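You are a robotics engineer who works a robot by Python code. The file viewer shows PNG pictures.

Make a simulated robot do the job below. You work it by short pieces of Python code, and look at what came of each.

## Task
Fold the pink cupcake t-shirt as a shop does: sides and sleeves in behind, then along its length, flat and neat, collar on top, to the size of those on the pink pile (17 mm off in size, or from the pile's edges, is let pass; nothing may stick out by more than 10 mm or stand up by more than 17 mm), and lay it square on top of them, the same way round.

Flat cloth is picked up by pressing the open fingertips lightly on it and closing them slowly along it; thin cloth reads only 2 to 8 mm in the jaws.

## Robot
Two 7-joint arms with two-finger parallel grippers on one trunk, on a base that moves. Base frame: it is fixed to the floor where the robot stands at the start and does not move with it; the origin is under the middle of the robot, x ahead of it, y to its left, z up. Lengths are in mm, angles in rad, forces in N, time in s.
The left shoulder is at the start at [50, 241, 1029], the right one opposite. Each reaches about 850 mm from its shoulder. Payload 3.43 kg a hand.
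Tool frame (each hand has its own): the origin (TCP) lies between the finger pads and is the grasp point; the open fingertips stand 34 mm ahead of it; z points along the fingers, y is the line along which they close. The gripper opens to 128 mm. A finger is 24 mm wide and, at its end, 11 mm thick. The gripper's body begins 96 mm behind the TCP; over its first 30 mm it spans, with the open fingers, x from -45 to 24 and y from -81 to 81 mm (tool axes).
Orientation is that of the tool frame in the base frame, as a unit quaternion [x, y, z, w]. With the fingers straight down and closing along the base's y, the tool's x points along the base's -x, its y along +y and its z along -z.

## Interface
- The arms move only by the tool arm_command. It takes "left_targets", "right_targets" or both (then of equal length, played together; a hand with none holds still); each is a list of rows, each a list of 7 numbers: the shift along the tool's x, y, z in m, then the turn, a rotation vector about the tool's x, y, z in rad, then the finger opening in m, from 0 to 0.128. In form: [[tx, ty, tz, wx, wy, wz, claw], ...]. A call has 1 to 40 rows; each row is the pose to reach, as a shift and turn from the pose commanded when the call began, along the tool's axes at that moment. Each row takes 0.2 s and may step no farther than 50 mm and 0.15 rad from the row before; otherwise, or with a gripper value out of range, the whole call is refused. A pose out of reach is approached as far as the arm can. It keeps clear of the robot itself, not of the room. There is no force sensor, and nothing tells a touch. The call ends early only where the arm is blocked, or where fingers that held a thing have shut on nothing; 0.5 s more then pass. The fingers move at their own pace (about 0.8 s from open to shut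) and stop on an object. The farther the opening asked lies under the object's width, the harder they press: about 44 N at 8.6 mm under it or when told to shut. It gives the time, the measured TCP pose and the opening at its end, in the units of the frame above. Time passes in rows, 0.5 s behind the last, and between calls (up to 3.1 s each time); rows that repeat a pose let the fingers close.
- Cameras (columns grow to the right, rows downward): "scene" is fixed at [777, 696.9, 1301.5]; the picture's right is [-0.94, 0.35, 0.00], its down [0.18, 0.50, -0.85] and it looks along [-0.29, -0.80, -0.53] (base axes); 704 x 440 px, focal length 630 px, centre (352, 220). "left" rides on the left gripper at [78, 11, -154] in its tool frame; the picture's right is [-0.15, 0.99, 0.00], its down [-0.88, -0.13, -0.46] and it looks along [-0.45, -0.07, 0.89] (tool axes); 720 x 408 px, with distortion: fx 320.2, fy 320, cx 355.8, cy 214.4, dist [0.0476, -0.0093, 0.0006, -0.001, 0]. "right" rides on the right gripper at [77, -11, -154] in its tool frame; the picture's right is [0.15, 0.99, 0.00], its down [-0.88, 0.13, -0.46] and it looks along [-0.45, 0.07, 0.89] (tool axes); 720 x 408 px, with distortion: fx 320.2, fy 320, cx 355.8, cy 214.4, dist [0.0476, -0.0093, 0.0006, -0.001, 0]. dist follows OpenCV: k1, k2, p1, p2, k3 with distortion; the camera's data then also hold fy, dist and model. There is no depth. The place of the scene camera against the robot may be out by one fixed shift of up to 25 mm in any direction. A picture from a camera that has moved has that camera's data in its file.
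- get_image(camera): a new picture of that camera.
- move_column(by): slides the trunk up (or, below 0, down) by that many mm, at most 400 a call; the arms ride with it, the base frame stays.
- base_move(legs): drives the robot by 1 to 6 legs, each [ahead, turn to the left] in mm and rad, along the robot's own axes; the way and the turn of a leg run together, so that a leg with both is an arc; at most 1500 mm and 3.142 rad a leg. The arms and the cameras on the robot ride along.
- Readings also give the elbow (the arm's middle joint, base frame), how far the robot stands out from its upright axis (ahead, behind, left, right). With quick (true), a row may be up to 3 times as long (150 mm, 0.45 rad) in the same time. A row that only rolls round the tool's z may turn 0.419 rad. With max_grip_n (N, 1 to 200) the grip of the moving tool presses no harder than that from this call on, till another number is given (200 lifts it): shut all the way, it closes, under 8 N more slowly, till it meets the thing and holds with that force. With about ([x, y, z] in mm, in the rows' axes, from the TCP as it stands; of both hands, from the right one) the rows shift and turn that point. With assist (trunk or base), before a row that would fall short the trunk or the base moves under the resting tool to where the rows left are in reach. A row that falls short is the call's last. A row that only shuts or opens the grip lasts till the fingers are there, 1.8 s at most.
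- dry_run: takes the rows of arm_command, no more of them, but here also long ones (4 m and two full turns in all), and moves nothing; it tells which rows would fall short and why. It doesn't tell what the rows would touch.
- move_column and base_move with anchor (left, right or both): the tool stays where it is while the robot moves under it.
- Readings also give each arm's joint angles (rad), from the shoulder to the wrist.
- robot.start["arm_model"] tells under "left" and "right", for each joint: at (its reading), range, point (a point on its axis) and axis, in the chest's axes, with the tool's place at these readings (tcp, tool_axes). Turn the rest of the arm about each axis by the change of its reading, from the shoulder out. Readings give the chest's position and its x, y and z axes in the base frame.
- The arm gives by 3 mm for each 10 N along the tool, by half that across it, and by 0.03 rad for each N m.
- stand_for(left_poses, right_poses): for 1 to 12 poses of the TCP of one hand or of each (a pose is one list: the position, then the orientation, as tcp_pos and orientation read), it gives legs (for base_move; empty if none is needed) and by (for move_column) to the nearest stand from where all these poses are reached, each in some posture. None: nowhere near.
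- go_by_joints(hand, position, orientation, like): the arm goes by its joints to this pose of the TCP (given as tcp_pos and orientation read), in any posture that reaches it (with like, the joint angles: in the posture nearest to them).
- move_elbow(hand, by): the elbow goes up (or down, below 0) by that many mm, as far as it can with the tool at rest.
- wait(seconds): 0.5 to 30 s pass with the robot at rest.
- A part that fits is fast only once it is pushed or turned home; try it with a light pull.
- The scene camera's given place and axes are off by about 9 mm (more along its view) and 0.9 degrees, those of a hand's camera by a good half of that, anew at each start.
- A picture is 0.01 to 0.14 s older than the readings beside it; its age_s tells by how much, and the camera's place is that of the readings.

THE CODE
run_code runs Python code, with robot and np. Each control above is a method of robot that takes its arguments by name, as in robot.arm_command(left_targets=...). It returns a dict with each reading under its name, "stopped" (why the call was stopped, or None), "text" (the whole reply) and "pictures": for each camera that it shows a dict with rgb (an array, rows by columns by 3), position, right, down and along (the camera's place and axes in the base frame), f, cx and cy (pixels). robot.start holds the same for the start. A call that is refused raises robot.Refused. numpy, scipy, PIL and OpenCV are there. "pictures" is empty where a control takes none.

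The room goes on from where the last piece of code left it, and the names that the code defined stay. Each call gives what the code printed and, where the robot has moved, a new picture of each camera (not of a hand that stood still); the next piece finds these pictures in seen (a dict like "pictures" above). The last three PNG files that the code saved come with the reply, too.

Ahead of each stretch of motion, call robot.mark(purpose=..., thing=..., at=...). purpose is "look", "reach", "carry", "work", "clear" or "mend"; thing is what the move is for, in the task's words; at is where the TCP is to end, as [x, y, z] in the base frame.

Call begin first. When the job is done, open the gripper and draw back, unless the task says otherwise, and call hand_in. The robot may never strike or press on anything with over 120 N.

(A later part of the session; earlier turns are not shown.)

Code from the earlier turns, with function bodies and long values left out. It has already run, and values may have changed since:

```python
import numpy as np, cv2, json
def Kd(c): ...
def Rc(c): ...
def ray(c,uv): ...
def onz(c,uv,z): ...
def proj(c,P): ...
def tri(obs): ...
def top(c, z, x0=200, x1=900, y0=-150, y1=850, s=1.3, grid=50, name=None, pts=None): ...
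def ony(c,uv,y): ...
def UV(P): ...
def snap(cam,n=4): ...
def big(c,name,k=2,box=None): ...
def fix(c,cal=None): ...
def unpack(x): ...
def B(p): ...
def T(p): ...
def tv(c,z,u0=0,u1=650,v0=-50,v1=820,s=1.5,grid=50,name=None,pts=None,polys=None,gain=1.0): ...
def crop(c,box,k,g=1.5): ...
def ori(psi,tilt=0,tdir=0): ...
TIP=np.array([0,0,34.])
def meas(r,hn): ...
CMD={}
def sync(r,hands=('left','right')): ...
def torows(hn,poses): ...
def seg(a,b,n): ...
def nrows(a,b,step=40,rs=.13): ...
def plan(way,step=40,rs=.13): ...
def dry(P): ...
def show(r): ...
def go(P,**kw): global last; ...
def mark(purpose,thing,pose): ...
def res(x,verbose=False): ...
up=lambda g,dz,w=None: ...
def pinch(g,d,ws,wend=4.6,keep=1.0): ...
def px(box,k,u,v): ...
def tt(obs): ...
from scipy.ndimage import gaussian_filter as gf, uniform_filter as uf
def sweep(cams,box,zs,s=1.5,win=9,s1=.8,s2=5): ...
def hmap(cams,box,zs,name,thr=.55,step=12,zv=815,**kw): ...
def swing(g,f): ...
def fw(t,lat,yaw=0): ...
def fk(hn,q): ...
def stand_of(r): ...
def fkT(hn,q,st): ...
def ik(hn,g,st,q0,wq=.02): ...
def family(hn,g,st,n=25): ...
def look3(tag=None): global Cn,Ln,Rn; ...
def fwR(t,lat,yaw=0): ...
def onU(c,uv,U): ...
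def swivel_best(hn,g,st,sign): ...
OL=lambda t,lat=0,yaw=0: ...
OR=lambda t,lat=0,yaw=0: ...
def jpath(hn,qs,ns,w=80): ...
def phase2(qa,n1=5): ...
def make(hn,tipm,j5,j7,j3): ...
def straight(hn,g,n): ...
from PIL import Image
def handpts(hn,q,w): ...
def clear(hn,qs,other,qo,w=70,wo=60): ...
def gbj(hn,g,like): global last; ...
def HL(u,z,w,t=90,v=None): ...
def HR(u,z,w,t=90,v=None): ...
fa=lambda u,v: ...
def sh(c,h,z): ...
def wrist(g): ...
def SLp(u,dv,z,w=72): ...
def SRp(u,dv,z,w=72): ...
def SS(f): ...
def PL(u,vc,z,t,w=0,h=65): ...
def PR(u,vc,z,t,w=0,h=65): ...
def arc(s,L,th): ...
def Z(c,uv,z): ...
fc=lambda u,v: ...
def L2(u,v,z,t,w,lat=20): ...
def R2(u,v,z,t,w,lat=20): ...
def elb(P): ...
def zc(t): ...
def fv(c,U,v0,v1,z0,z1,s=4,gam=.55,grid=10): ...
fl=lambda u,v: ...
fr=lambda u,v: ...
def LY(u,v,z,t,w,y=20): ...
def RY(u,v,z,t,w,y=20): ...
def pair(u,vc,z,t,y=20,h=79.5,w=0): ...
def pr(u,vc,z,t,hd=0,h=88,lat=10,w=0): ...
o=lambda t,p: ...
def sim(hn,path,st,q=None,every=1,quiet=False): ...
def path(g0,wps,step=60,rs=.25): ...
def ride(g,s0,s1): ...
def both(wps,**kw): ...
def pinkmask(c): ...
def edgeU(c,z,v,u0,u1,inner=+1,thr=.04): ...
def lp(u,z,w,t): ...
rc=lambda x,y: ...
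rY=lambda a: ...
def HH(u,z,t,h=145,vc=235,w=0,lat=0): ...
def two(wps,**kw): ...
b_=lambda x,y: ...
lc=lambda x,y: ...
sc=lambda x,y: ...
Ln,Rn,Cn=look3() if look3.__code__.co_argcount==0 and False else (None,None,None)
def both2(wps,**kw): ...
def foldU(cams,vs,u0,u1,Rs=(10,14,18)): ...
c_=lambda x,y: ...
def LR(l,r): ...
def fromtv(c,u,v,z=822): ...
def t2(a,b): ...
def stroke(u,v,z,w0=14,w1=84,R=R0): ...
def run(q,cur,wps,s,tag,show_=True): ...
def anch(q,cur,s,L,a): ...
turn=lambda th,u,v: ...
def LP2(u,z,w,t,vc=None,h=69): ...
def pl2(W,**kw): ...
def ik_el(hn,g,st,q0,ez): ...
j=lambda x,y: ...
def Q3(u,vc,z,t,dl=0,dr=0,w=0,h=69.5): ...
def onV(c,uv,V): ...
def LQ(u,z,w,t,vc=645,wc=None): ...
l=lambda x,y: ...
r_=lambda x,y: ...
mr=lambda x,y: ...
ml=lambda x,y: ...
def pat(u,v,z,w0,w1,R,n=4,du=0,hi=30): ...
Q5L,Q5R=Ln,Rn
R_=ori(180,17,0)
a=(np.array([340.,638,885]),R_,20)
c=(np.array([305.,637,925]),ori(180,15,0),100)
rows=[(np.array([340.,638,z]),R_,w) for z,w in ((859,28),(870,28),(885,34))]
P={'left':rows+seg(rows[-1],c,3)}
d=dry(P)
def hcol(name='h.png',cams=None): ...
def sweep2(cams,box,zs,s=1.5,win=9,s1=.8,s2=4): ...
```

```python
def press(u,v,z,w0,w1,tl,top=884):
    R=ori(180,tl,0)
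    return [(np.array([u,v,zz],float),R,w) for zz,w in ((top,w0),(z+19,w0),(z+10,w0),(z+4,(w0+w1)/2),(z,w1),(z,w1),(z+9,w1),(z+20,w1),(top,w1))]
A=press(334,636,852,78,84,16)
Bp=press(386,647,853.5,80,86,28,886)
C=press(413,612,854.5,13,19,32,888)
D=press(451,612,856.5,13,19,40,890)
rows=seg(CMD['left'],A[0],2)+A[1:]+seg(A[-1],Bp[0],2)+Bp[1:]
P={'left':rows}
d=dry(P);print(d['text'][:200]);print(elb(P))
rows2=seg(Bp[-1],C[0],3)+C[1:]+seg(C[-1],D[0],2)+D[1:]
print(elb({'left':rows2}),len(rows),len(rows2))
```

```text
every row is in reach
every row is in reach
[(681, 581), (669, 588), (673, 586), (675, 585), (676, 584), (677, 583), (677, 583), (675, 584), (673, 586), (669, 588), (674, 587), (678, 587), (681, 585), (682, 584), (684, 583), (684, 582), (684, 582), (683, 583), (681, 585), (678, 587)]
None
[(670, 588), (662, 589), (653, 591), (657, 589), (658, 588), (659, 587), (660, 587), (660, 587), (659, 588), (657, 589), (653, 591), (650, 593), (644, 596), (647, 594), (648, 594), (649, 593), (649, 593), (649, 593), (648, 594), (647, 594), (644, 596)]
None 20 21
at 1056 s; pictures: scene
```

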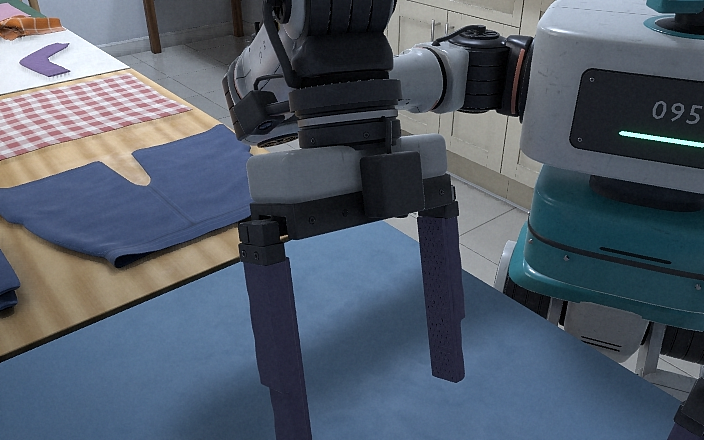

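```python
mark('work','pink cupcake t-shirt',rows[-1]);go(P)
look3()
hcol('h.png')
big(Rn,'r.png',4,(260,120,510,310))
```

```text
left tip [385.7 647.  886.4] err [-0.3  0.   0.4] rot err [-0.    -0.001  0.001] w 85.9 elbow [ -40.  678. 1099.] q [1.794, 0.059, -1.742, 0.709, 1.747, -1.155, 0.187]
right tip [356.8 425.2 975.3] err [0.8 0.2 0.3] rot err [-0.001 -0.007 -0.003] w 126.0 elbow [ 216.   90. 1060.] q [1.63, 0.595, -1.03, 1.393, 1.466, -1.724, -0.356]
stopped None t 1060.7 chest [-246.  304. 1033.] [750.0, 280.0, 310.0, 480.0]
[850.  857.5 860.5 864.5 866.5 871.5 874. ]
at 1061 s; pictures: scene, left, h.png, r.png
```

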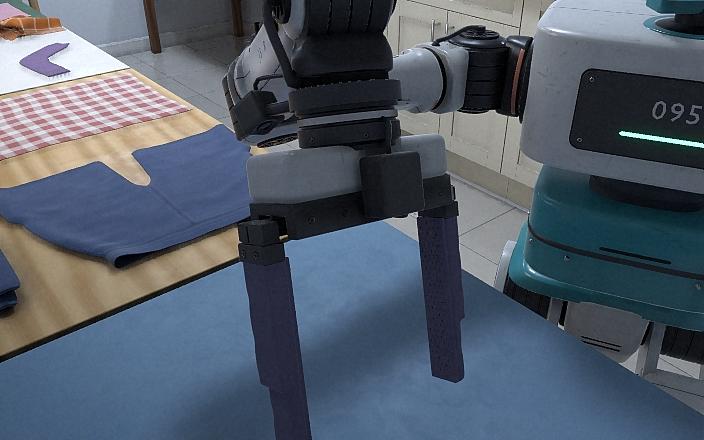

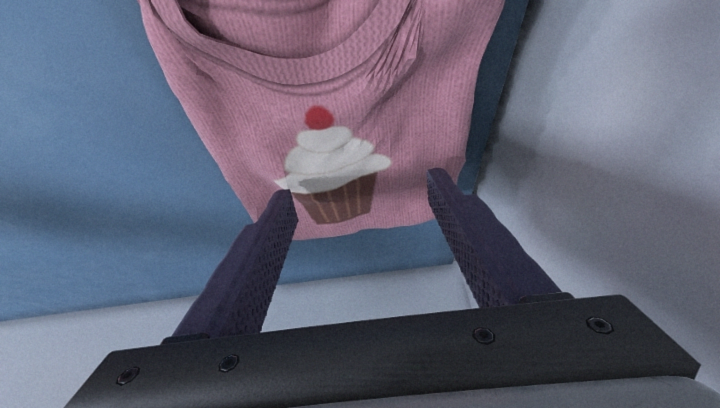

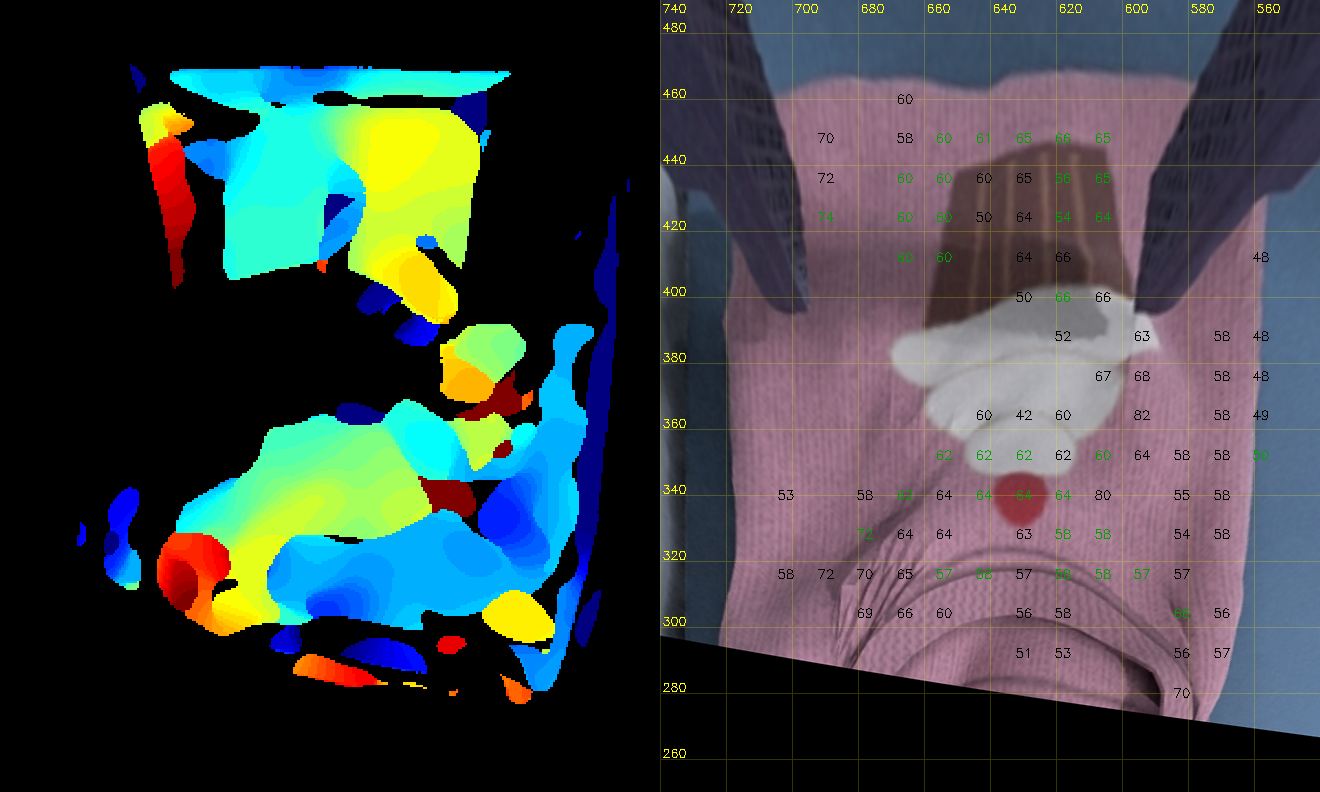

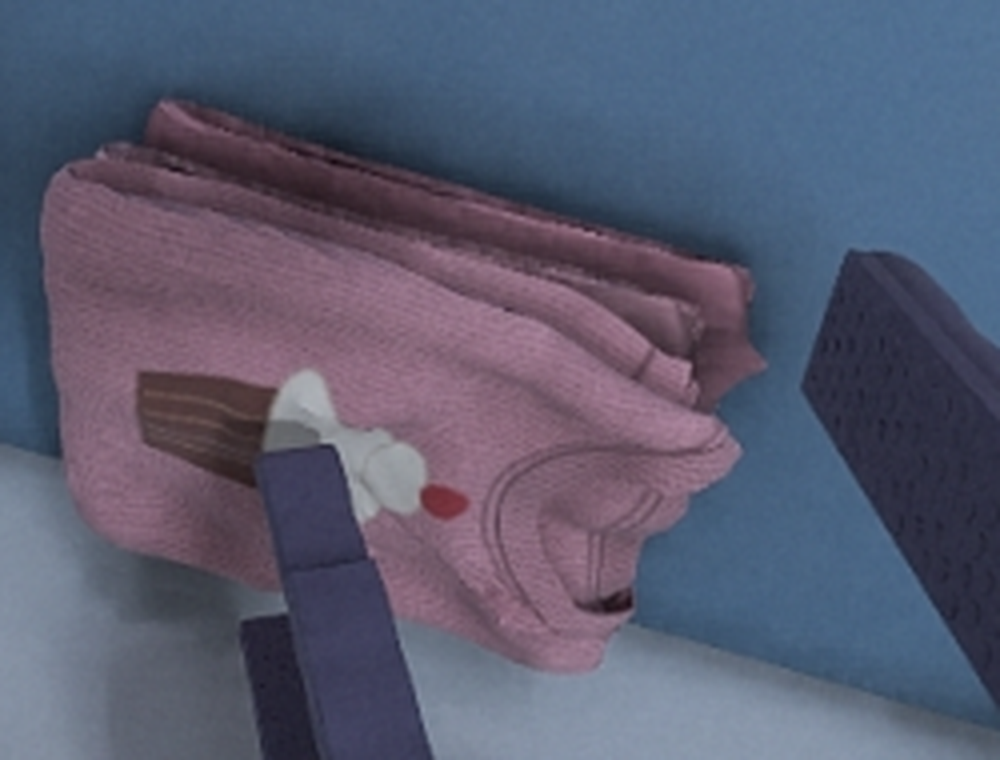

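```python
C=press(402,612,853,13,19,31,888)
rows2=seg(CMD['left'],C[0],3)+C[1:]+seg(C[-1],D[0],2)+D[1:]
c=(np.array([300.,637,928]),ori(180,15,0),110)
rows2+=seg(rows2[-1],c,5)
P={'left':rows2}
d=dry(P);print(d['text'][:200]);print(elb(P))
if 'every row' in d['text']:
    mark('work','pink cupcake t-shirt',c);go(P)
look3()
hcol('h.png')
big(Rn,'r.png',4,(260,120,510,310))
big(Ln,'l.png',4,(230,40,490,300))
```

```text
every row is in reach
every row is in reach
[(673, 586), (669, 585), (664, 584), (667, 582), (668, 581), (669, 581), (670, 580), (670, 580), (668, 581), (667, 582), (664, 584), (655, 590), (644, 596), (646, 594), (648, 594), (649, 593), (649, 593), (649, 593), (648, 594), (646, 594), (644, 596), (661, 588), (672, 582), (681, 577), (688, 573), (693, 571)]
None
left tip [300.5 637.6 929. ] err [0.5 0.6 1. ] rot err [-0.003 -0.     0.002] w 110.2 elbow [ -61.  693. 1138.] q [1.927, 0.134, -1.73, 0.857, 1.847, -1.466, 0.251]
right tip [356.9 425.1 975.1] err [0.9 0.1 0.1] rot err [-0.001 -0.007 -0.003] w 126.0 elbow [ 216.   90. 1060.] q [1.632, 0.595, -1.03, 1.393, 1.466, -1.726, -0.356]
stopped None t 1066.4 chest [-246.  304. 1033.] [680.0, 280.0, 330.0, 480.0]
[850.  858.5 860.5 863.  866.  867.  869.5]
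at 1066 s; pictures: scene, left, h.png, r.png, l.png
```

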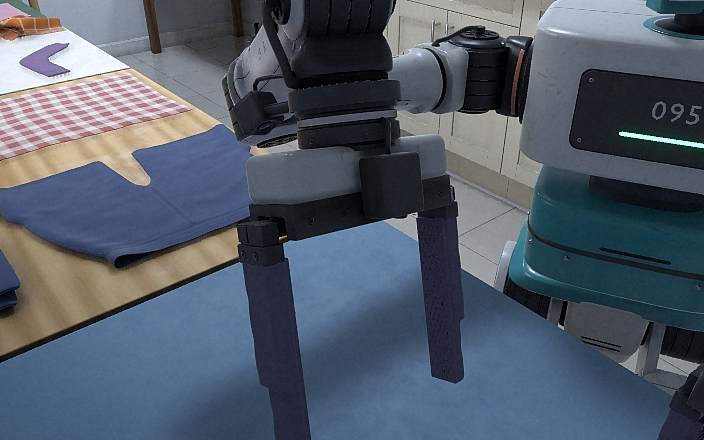

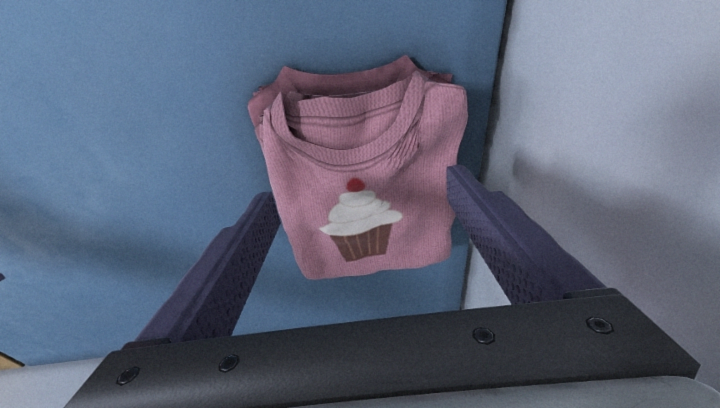

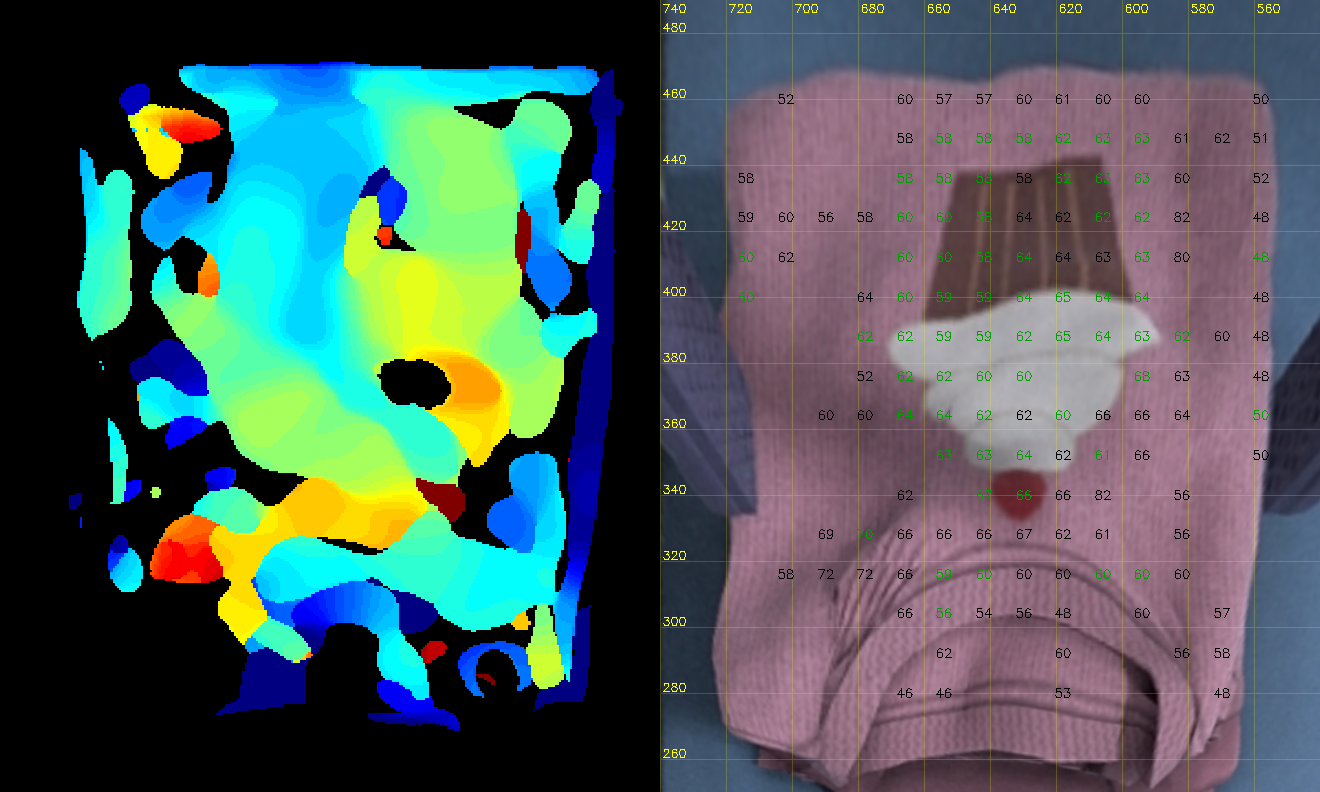

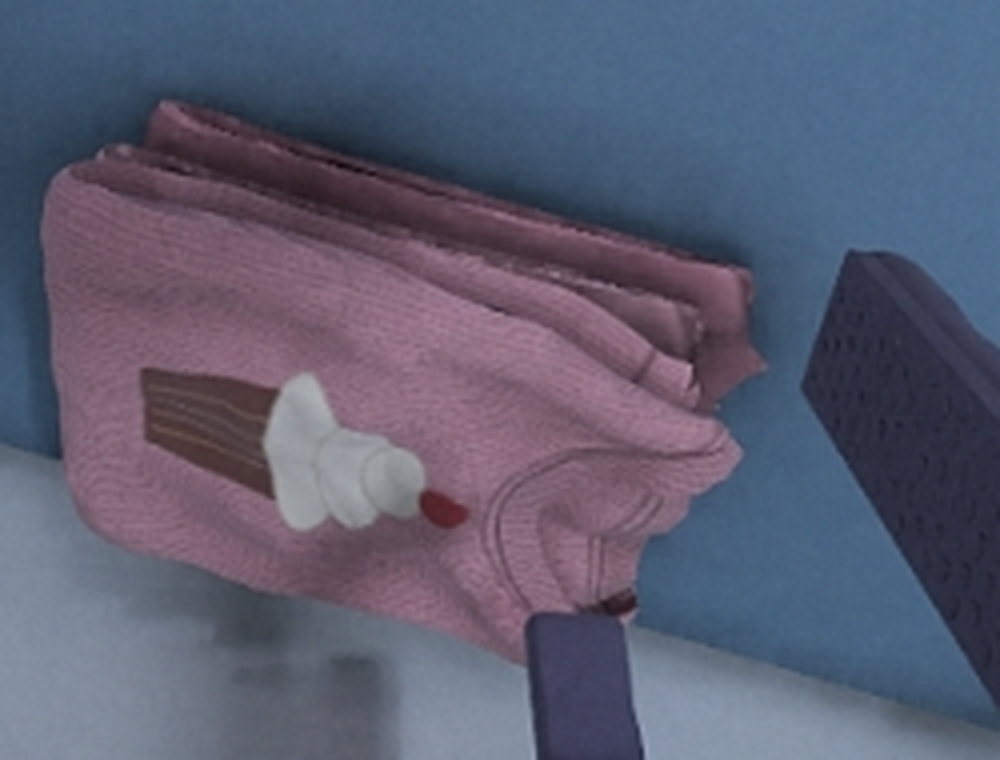

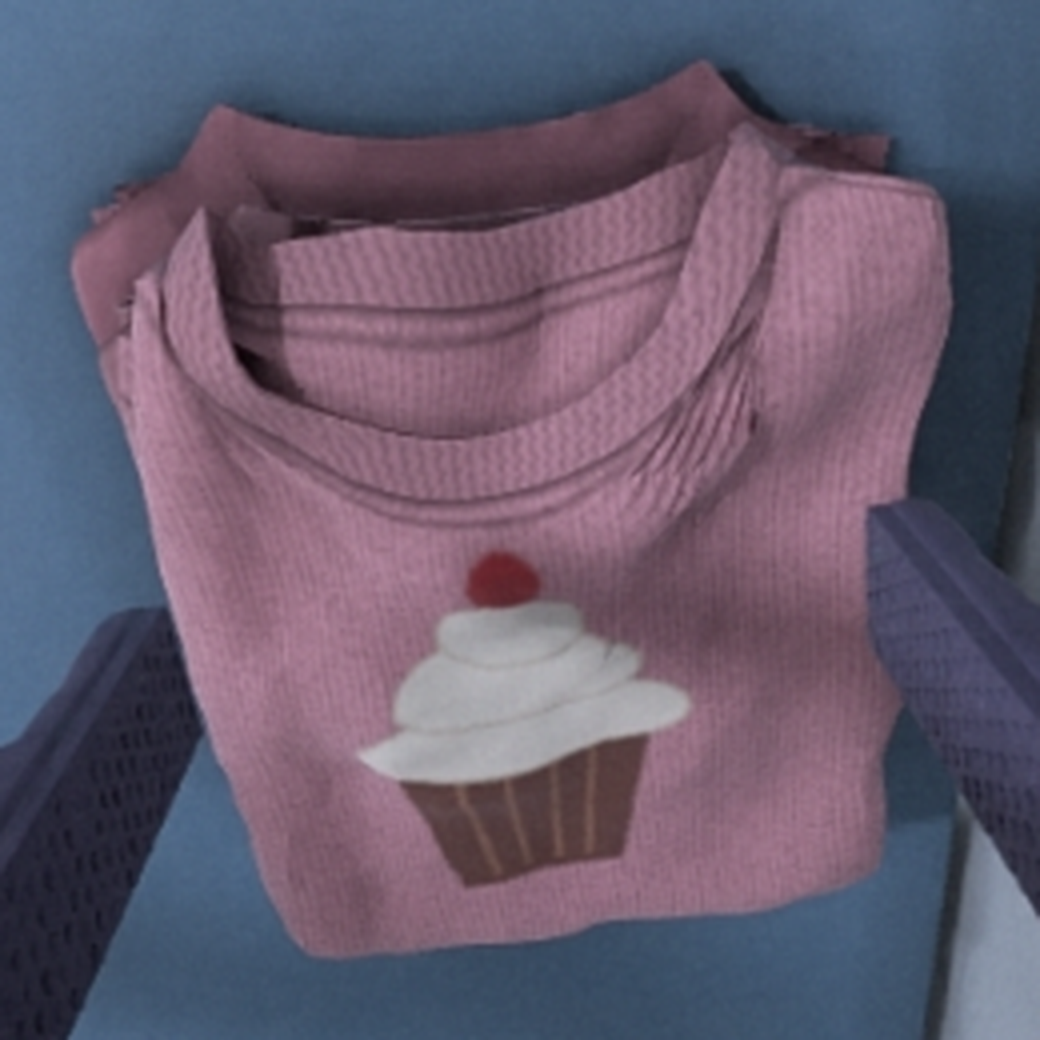

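```python
def press2(u,v,z,w0,w1,R,top=886):
    return [(np.array([u,v,zz],float),R,w) for zz,w in ((top,w0),(z+21,w0),(z+13,w0),(z+7,w0+(w1-w0)*.3),(z+3,w0+(w1-w0)*.65),(z,w1),(z,w1),(z+9,w1),(z+20,w1),(top,w1))]
for tl,td in ((13,20),(15,30),(17,35),(19,40)):
    R_=ori(180,tl,td)
    E=press2(316,679,851,13,29,R_)
    P={'left':seg(CMD['left'],E[0],3)+E[1:]}
    print(tl,td);elb(P)
    g=E[5];tcp=g[0]-g[1].apply(TIP)
    print('body corner V',np.round([ (tcp+g[1].apply([x,y,z]))[1] for x in (-45,24) for y in (81,) for z in (-96,-126,-200)]))
```

```text
13 20
[(688, 578), (680, 585), (671, 593), (675, 590), (678, 589), (679, 588), (680, 587), (681, 587), (681, 587), (679, 588), (676, 590), (671, 593)]
body corner V [749. 747. 741. 750. 748. 742.]
15 30
[(688, 576), (682, 581), (674, 586), (678, 584), (680, 583), (681, 582), (682, 581), (683, 581), (683, 581), (681, 582), (678, 584), (674, 586)]
body corner V [742. 738. 728. 743. 739. 729.]
17 35
[(689, 573), (683, 577), (677, 580), (681, 578), (683, 576), (684, 575), (685, 575), (685, 574), (685, 574), (683, 576), (681, 577), (677, 580)]
body corner V [736. 731. 719. 738. 732. 720.]
19 40
[(689, 572), (684, 573), (678, 575), (681, 573), (682, 572), (683, 571), (684, 570), (685, 570), (685, 570), (683, 571), (681, 573), (678, 575)]
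body corner V [730. 723. 708. 732. 725. 710.]
at 1066 s; pictures: none, as the robot has not moved
```

```python
R_=ori(180,14,25)
E=press2(316,679,851,13,29,R_)
F=press2(379,604,852.5,13,25,ori(180,24,0),top=887)
c=(np.array([296.,625,935]),ori(180,15,0),128)
rows=seg(CMD['left'],E[0],4)+E[1:]+seg(E[-1],F[0],3)+F[1:]+seg(F[-1],c,4)
P={'left':rows}
d=dry(P);print(d['text'][:200]);print(elb(P))
if 'every row' in d['text']:
    mark('work','pink cupcake t-shirt',c);go(P)
Q6L,Q6R=Ln,Rn
look3()
hcol('h.png')
big(Rn,'r.png',4,(260,120,510,310))
big(Ln,'l.png',4,(240,40,500,300))
```

```text
every row is in reach
every row is in reach
[(690, 575), (685, 579), (680, 584), (673, 589), (678, 587), (680, 585), (681, 584), (682, 584), (683, 583), (683, 583), (681, 585), (678, 586), (673, 589), (666, 589), (657, 590), (647, 592), (651, 590), (653, 588), (654, 588), (655, 587), (656, 587), (656, 587), (654, 588), (651, 589), (647, 592), (662, 585), (673, 578), (683, 572), (692, 567)]
None
left tip [296.1 625.8 936.1] err [0.1 0.8 1.1] rot err [ 0.003 -0.005  0.003] w 128.0 elbow [ -63.  693. 1146.] q [1.953, 0.136, -1.738, 0.906, 1.857, -1.463, 0.295]
right tip [356.9 425.2 975.1] err [0.9 0.2 0.1] rot err [-0.001 -0.007 -0.003] w 126.0 elbow [ 216.   90. 1060.] q [1.63, 0.595, -1.03, 1.395, 1.466, -1.724, -0.356]
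stopped None t 1072.7 chest [-246.  304. 1034.] [670.0, 280.0, 330.0, 480.0]
[849.5 859.  860.5 863.  864.5 866.  867. ]
at 1073 s; pictures: scene, left, h.png, r.png, l.png
```

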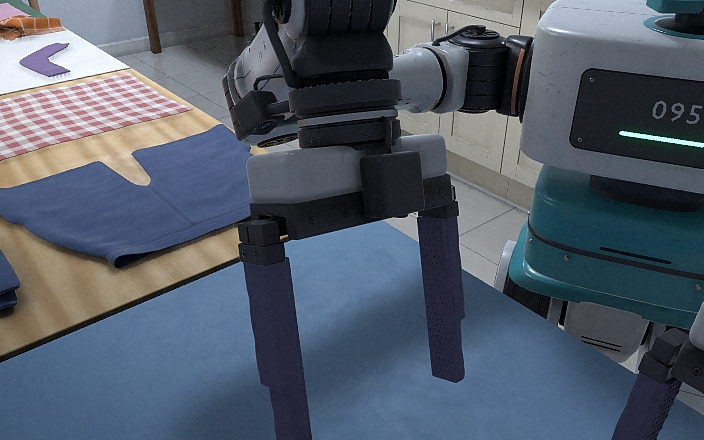

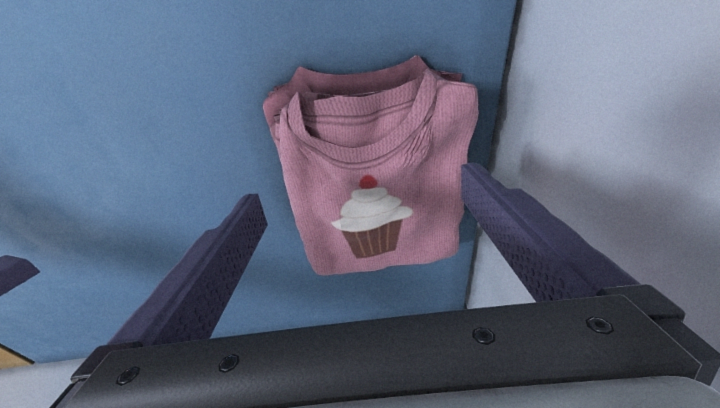

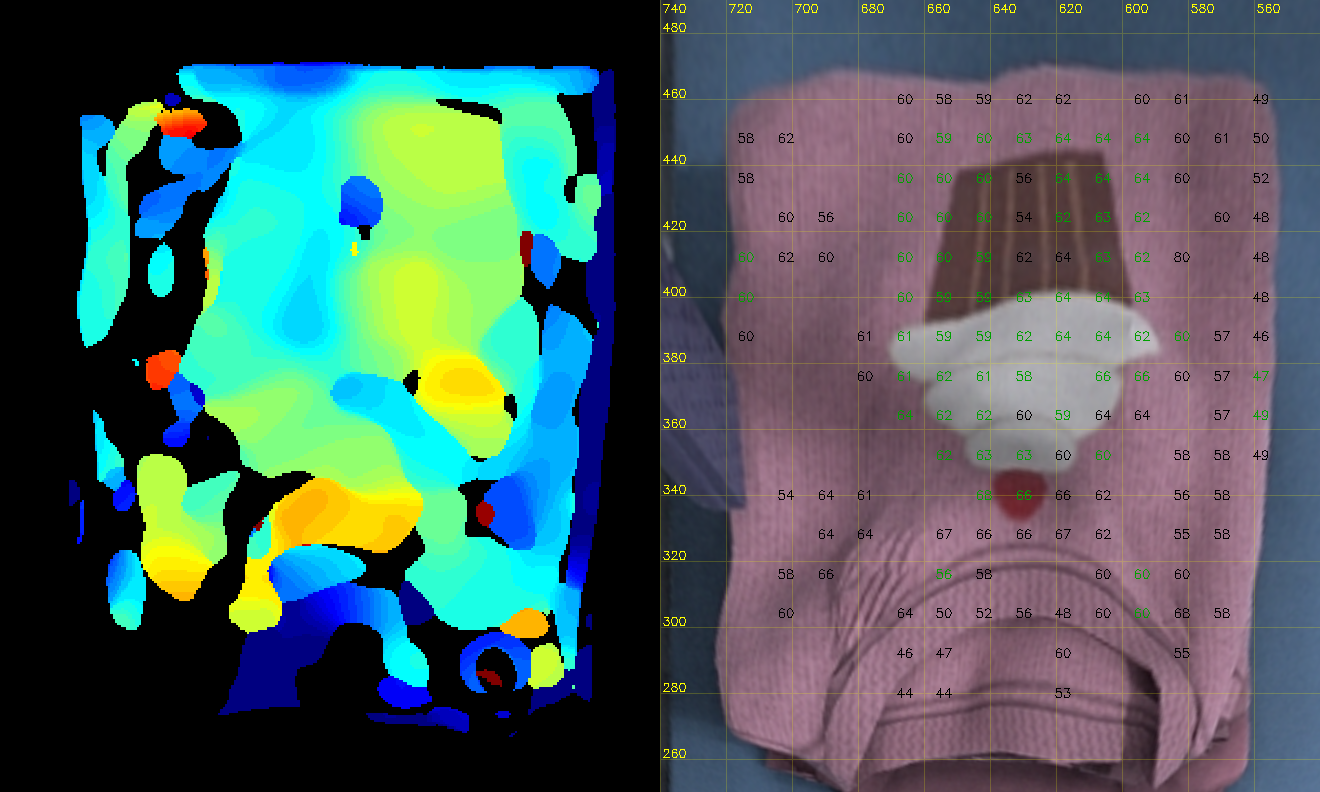

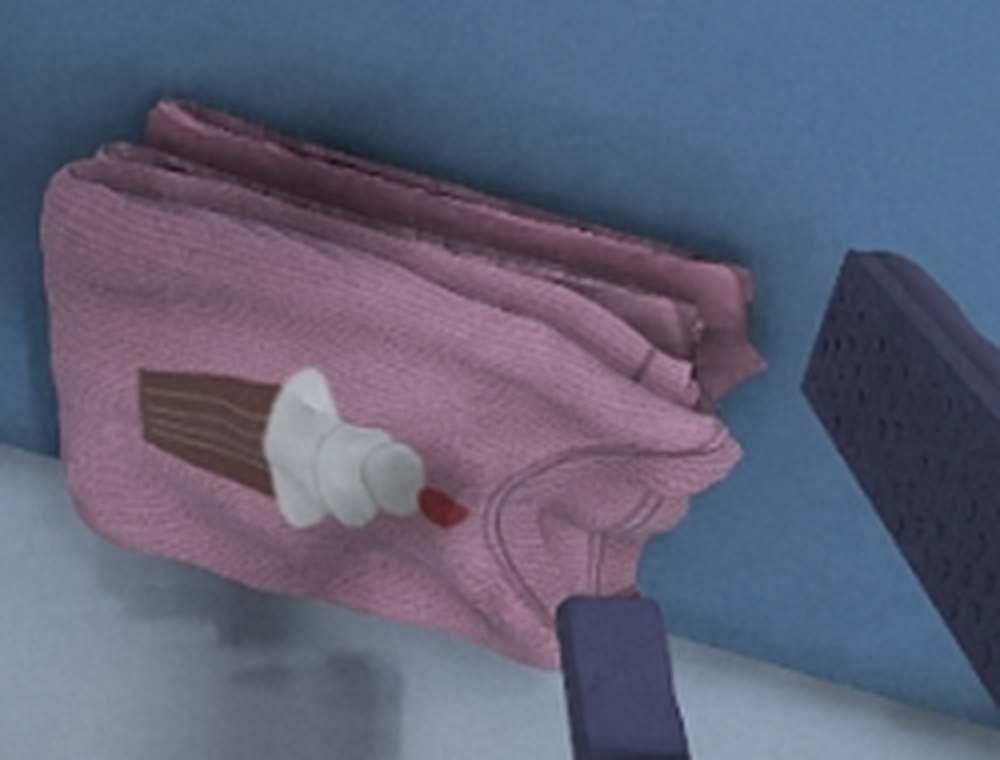

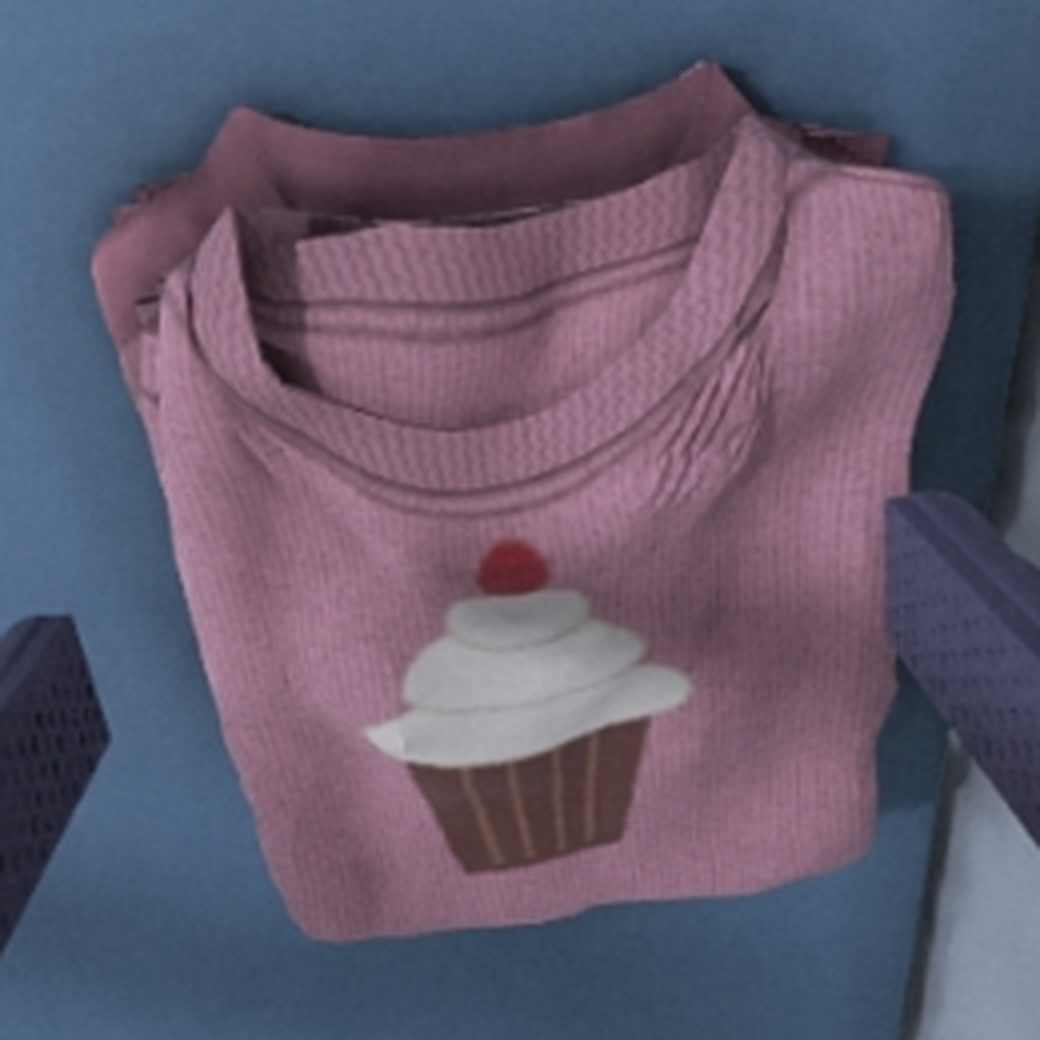

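```python
c=(np.array([292.,590,1010]),OL(46,28),128)
P={'left':path(CMD['left'],[c],35,.11)}
d=dry(P);print(d['text'][:200]);print(elb(P))
el=elb(P)
```

```text
every row is in reach
every row is in reach
[(686, 565), (681, 561), (676, 558), (672, 553), (669, 548), (666, 542), (664, 535), (663, 527), (661, 519), (661, 511), (660, 501), (660, 492), (661, 482), (662, 471), (664, 461)]
None
[(686, 565), (681, 561), (676, 558), (672, 553), (669, 548), (666, 542), (664, 535), (663, 527), (661, 519), (661, 511), (660, 501), (660, 492), (661, 482), (662, 471), (664, 461)]
at 1073 s; pictures: scene
```

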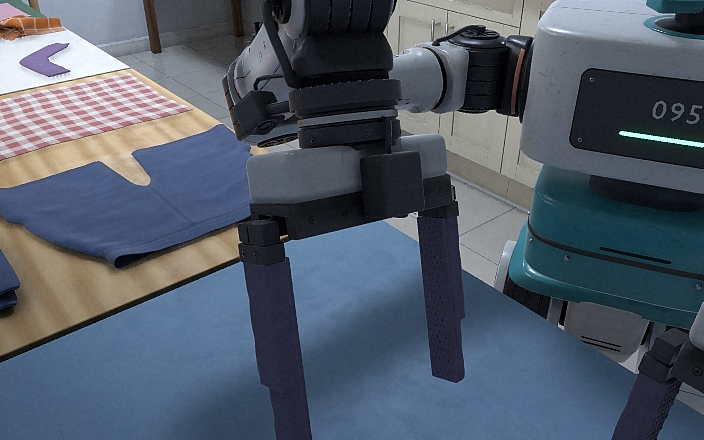

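```python
print('R tip',tt([(Ln,(240+230/4-.4,40+206/4-.4)),(Rn,(260+743/4-.4,120+452/4-.4))]))
print('low R tip',tt([(Ln,(240+238/4-.4,40+106/4-.4)),(Rn,(260+766/4-.4,120+366/4-.4))]))
print('L tip',Z(Ln,(240+750/4,40+114/4),838))
print('fold, right cam',Z(Rn,[(260+42/4,120+215/4),(260+47/4,120+320/4),(260+61/4,120+460/4)],853))
print('fold, left cam',Z(Ln,[(240+320/4,40+940/4),(240+520/4,40+925/4),(240+750/4,40+892/4)],857))
print('right edge',Z(Ln,[(240+160/4,40+450/4),(240+205/4,40+680/4),(240+280/4,40+890/4)],852))
print('left edge',Z(Ln,[(240+950/4,40+200/4),(240+953/4,40+310/4),(240+897/4,40+680/4),(240+875/4,40+830/4)],852))
cl=(np.array([280.,590,1050]),ori(180,15,0),128)
cr=(np.array([290.,340,1040]),CMD['right'][1],128)
P=plan({'left':[cl],'right':[cr]},step=25,rs=.11)
d=dry(P);print(d['text'][:300]);elb(P)
```

```text
R tip (array([257.3, 587.4, 847.6]), [[0.1, 0.1], [0.1, -0.0]])
low R tip (array([251.7, 587.5, 808.9]), [[0.2, 0.3], [0.2, -0.1]])
L tip [[260. 689. 838.]]
fold, right cam [[477. 562. 853.]
 [478. 609. 853.]
 [478. 685. 853.]]
fold, left cam [[475. 558. 857.]
 [480. 618. 857.]
 [478. 688. 857.]]
right edge [[305. 560. 852.]
 [371. 551. 852.]
 [456. 550. 852.]]
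left edge [[277. 725. 852.]
 [301. 729. 852.]
 [404. 726. 852.]
 [463. 725. 852.]]
every row is in reach
every row is in reach
[(686, 569), (679, 572), (671, 576), (662, 581), (651, 586), (639, 592)]
at 1073 s; pictures: scene
```

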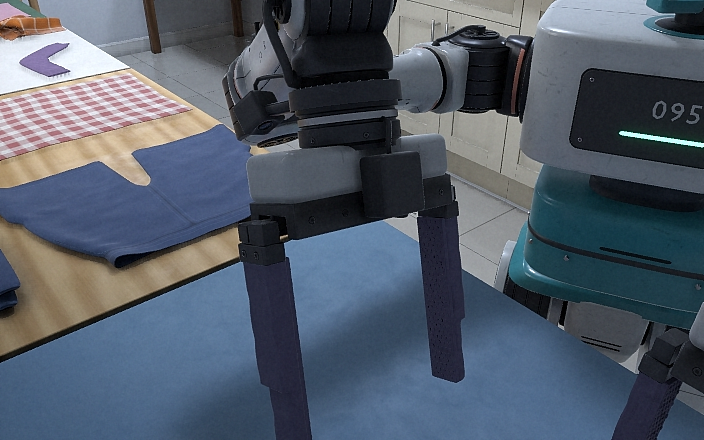

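```python
mark('clear','pink cupcake t-shirt',cl);go(P)
look3()
a=tv(Ln,855,220,520,500,780,s=2.5,grid=20); b=tv(Rn,855,220,520,500,780,s=2.5,grid=20)
Image.fromarray(np.hstack([a,b])).save('cmp.png')
```

```text
left tip [ 280.1  590.1 1050.2] err [0.1 0.1 0.2] rot err [ 0.004 -0.001  0.001] w 128.0 elbow [ -63.  639. 1195.] q [2.126, -0.019, -1.679, 0.642, 1.944, -1.684, 0.229]
right tip [ 289.9  340.1 1040.5] err [-0.1  0.1  0.5] rot err [ 0.001  0.    -0.003] w 126.0 elbow [ 195.   12. 1096.] q [1.812, 0.838, -1.047, 1.66, 1.737, -1.836, -0.22]
stopped None t 1074.3 chest [-246.  304. 1034.] [640.0, 280.0, 290.0, 530.0]
at 1074 s; pictures: scene, right, left, cmp.png
```

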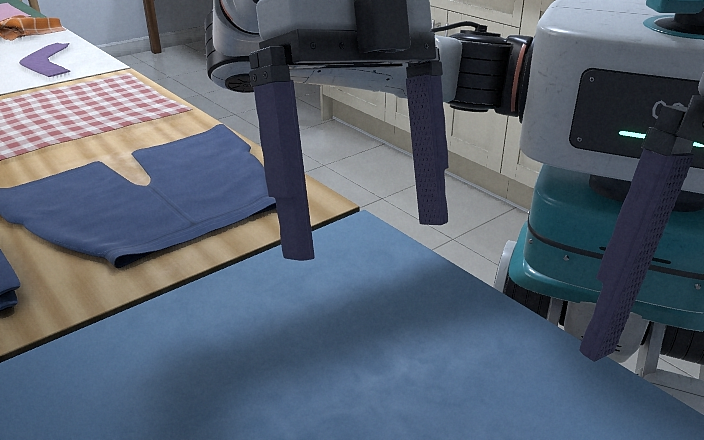

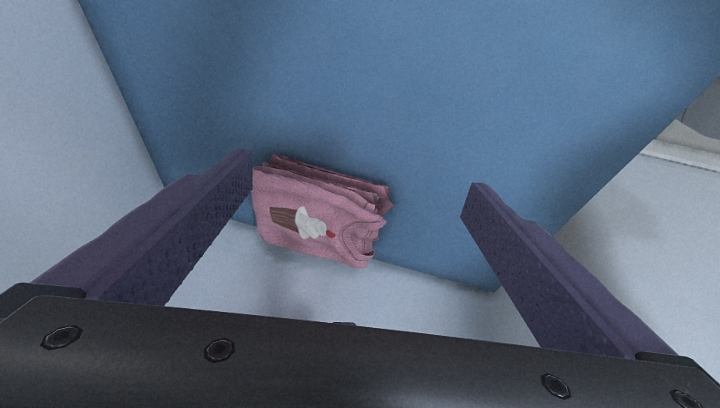

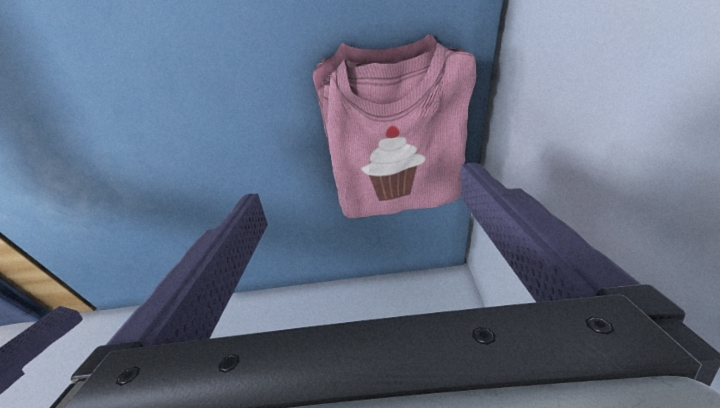

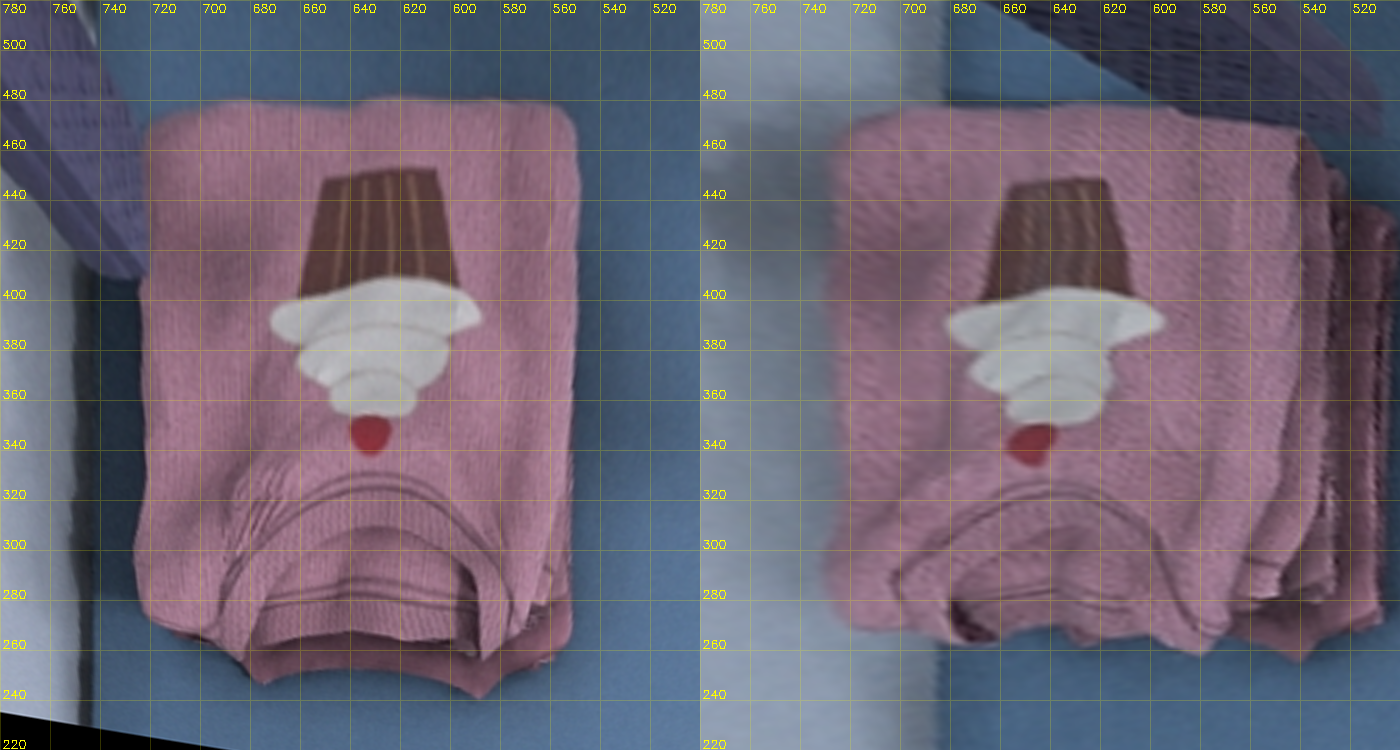

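Request:
hand_in()

```text
Handed in.
```

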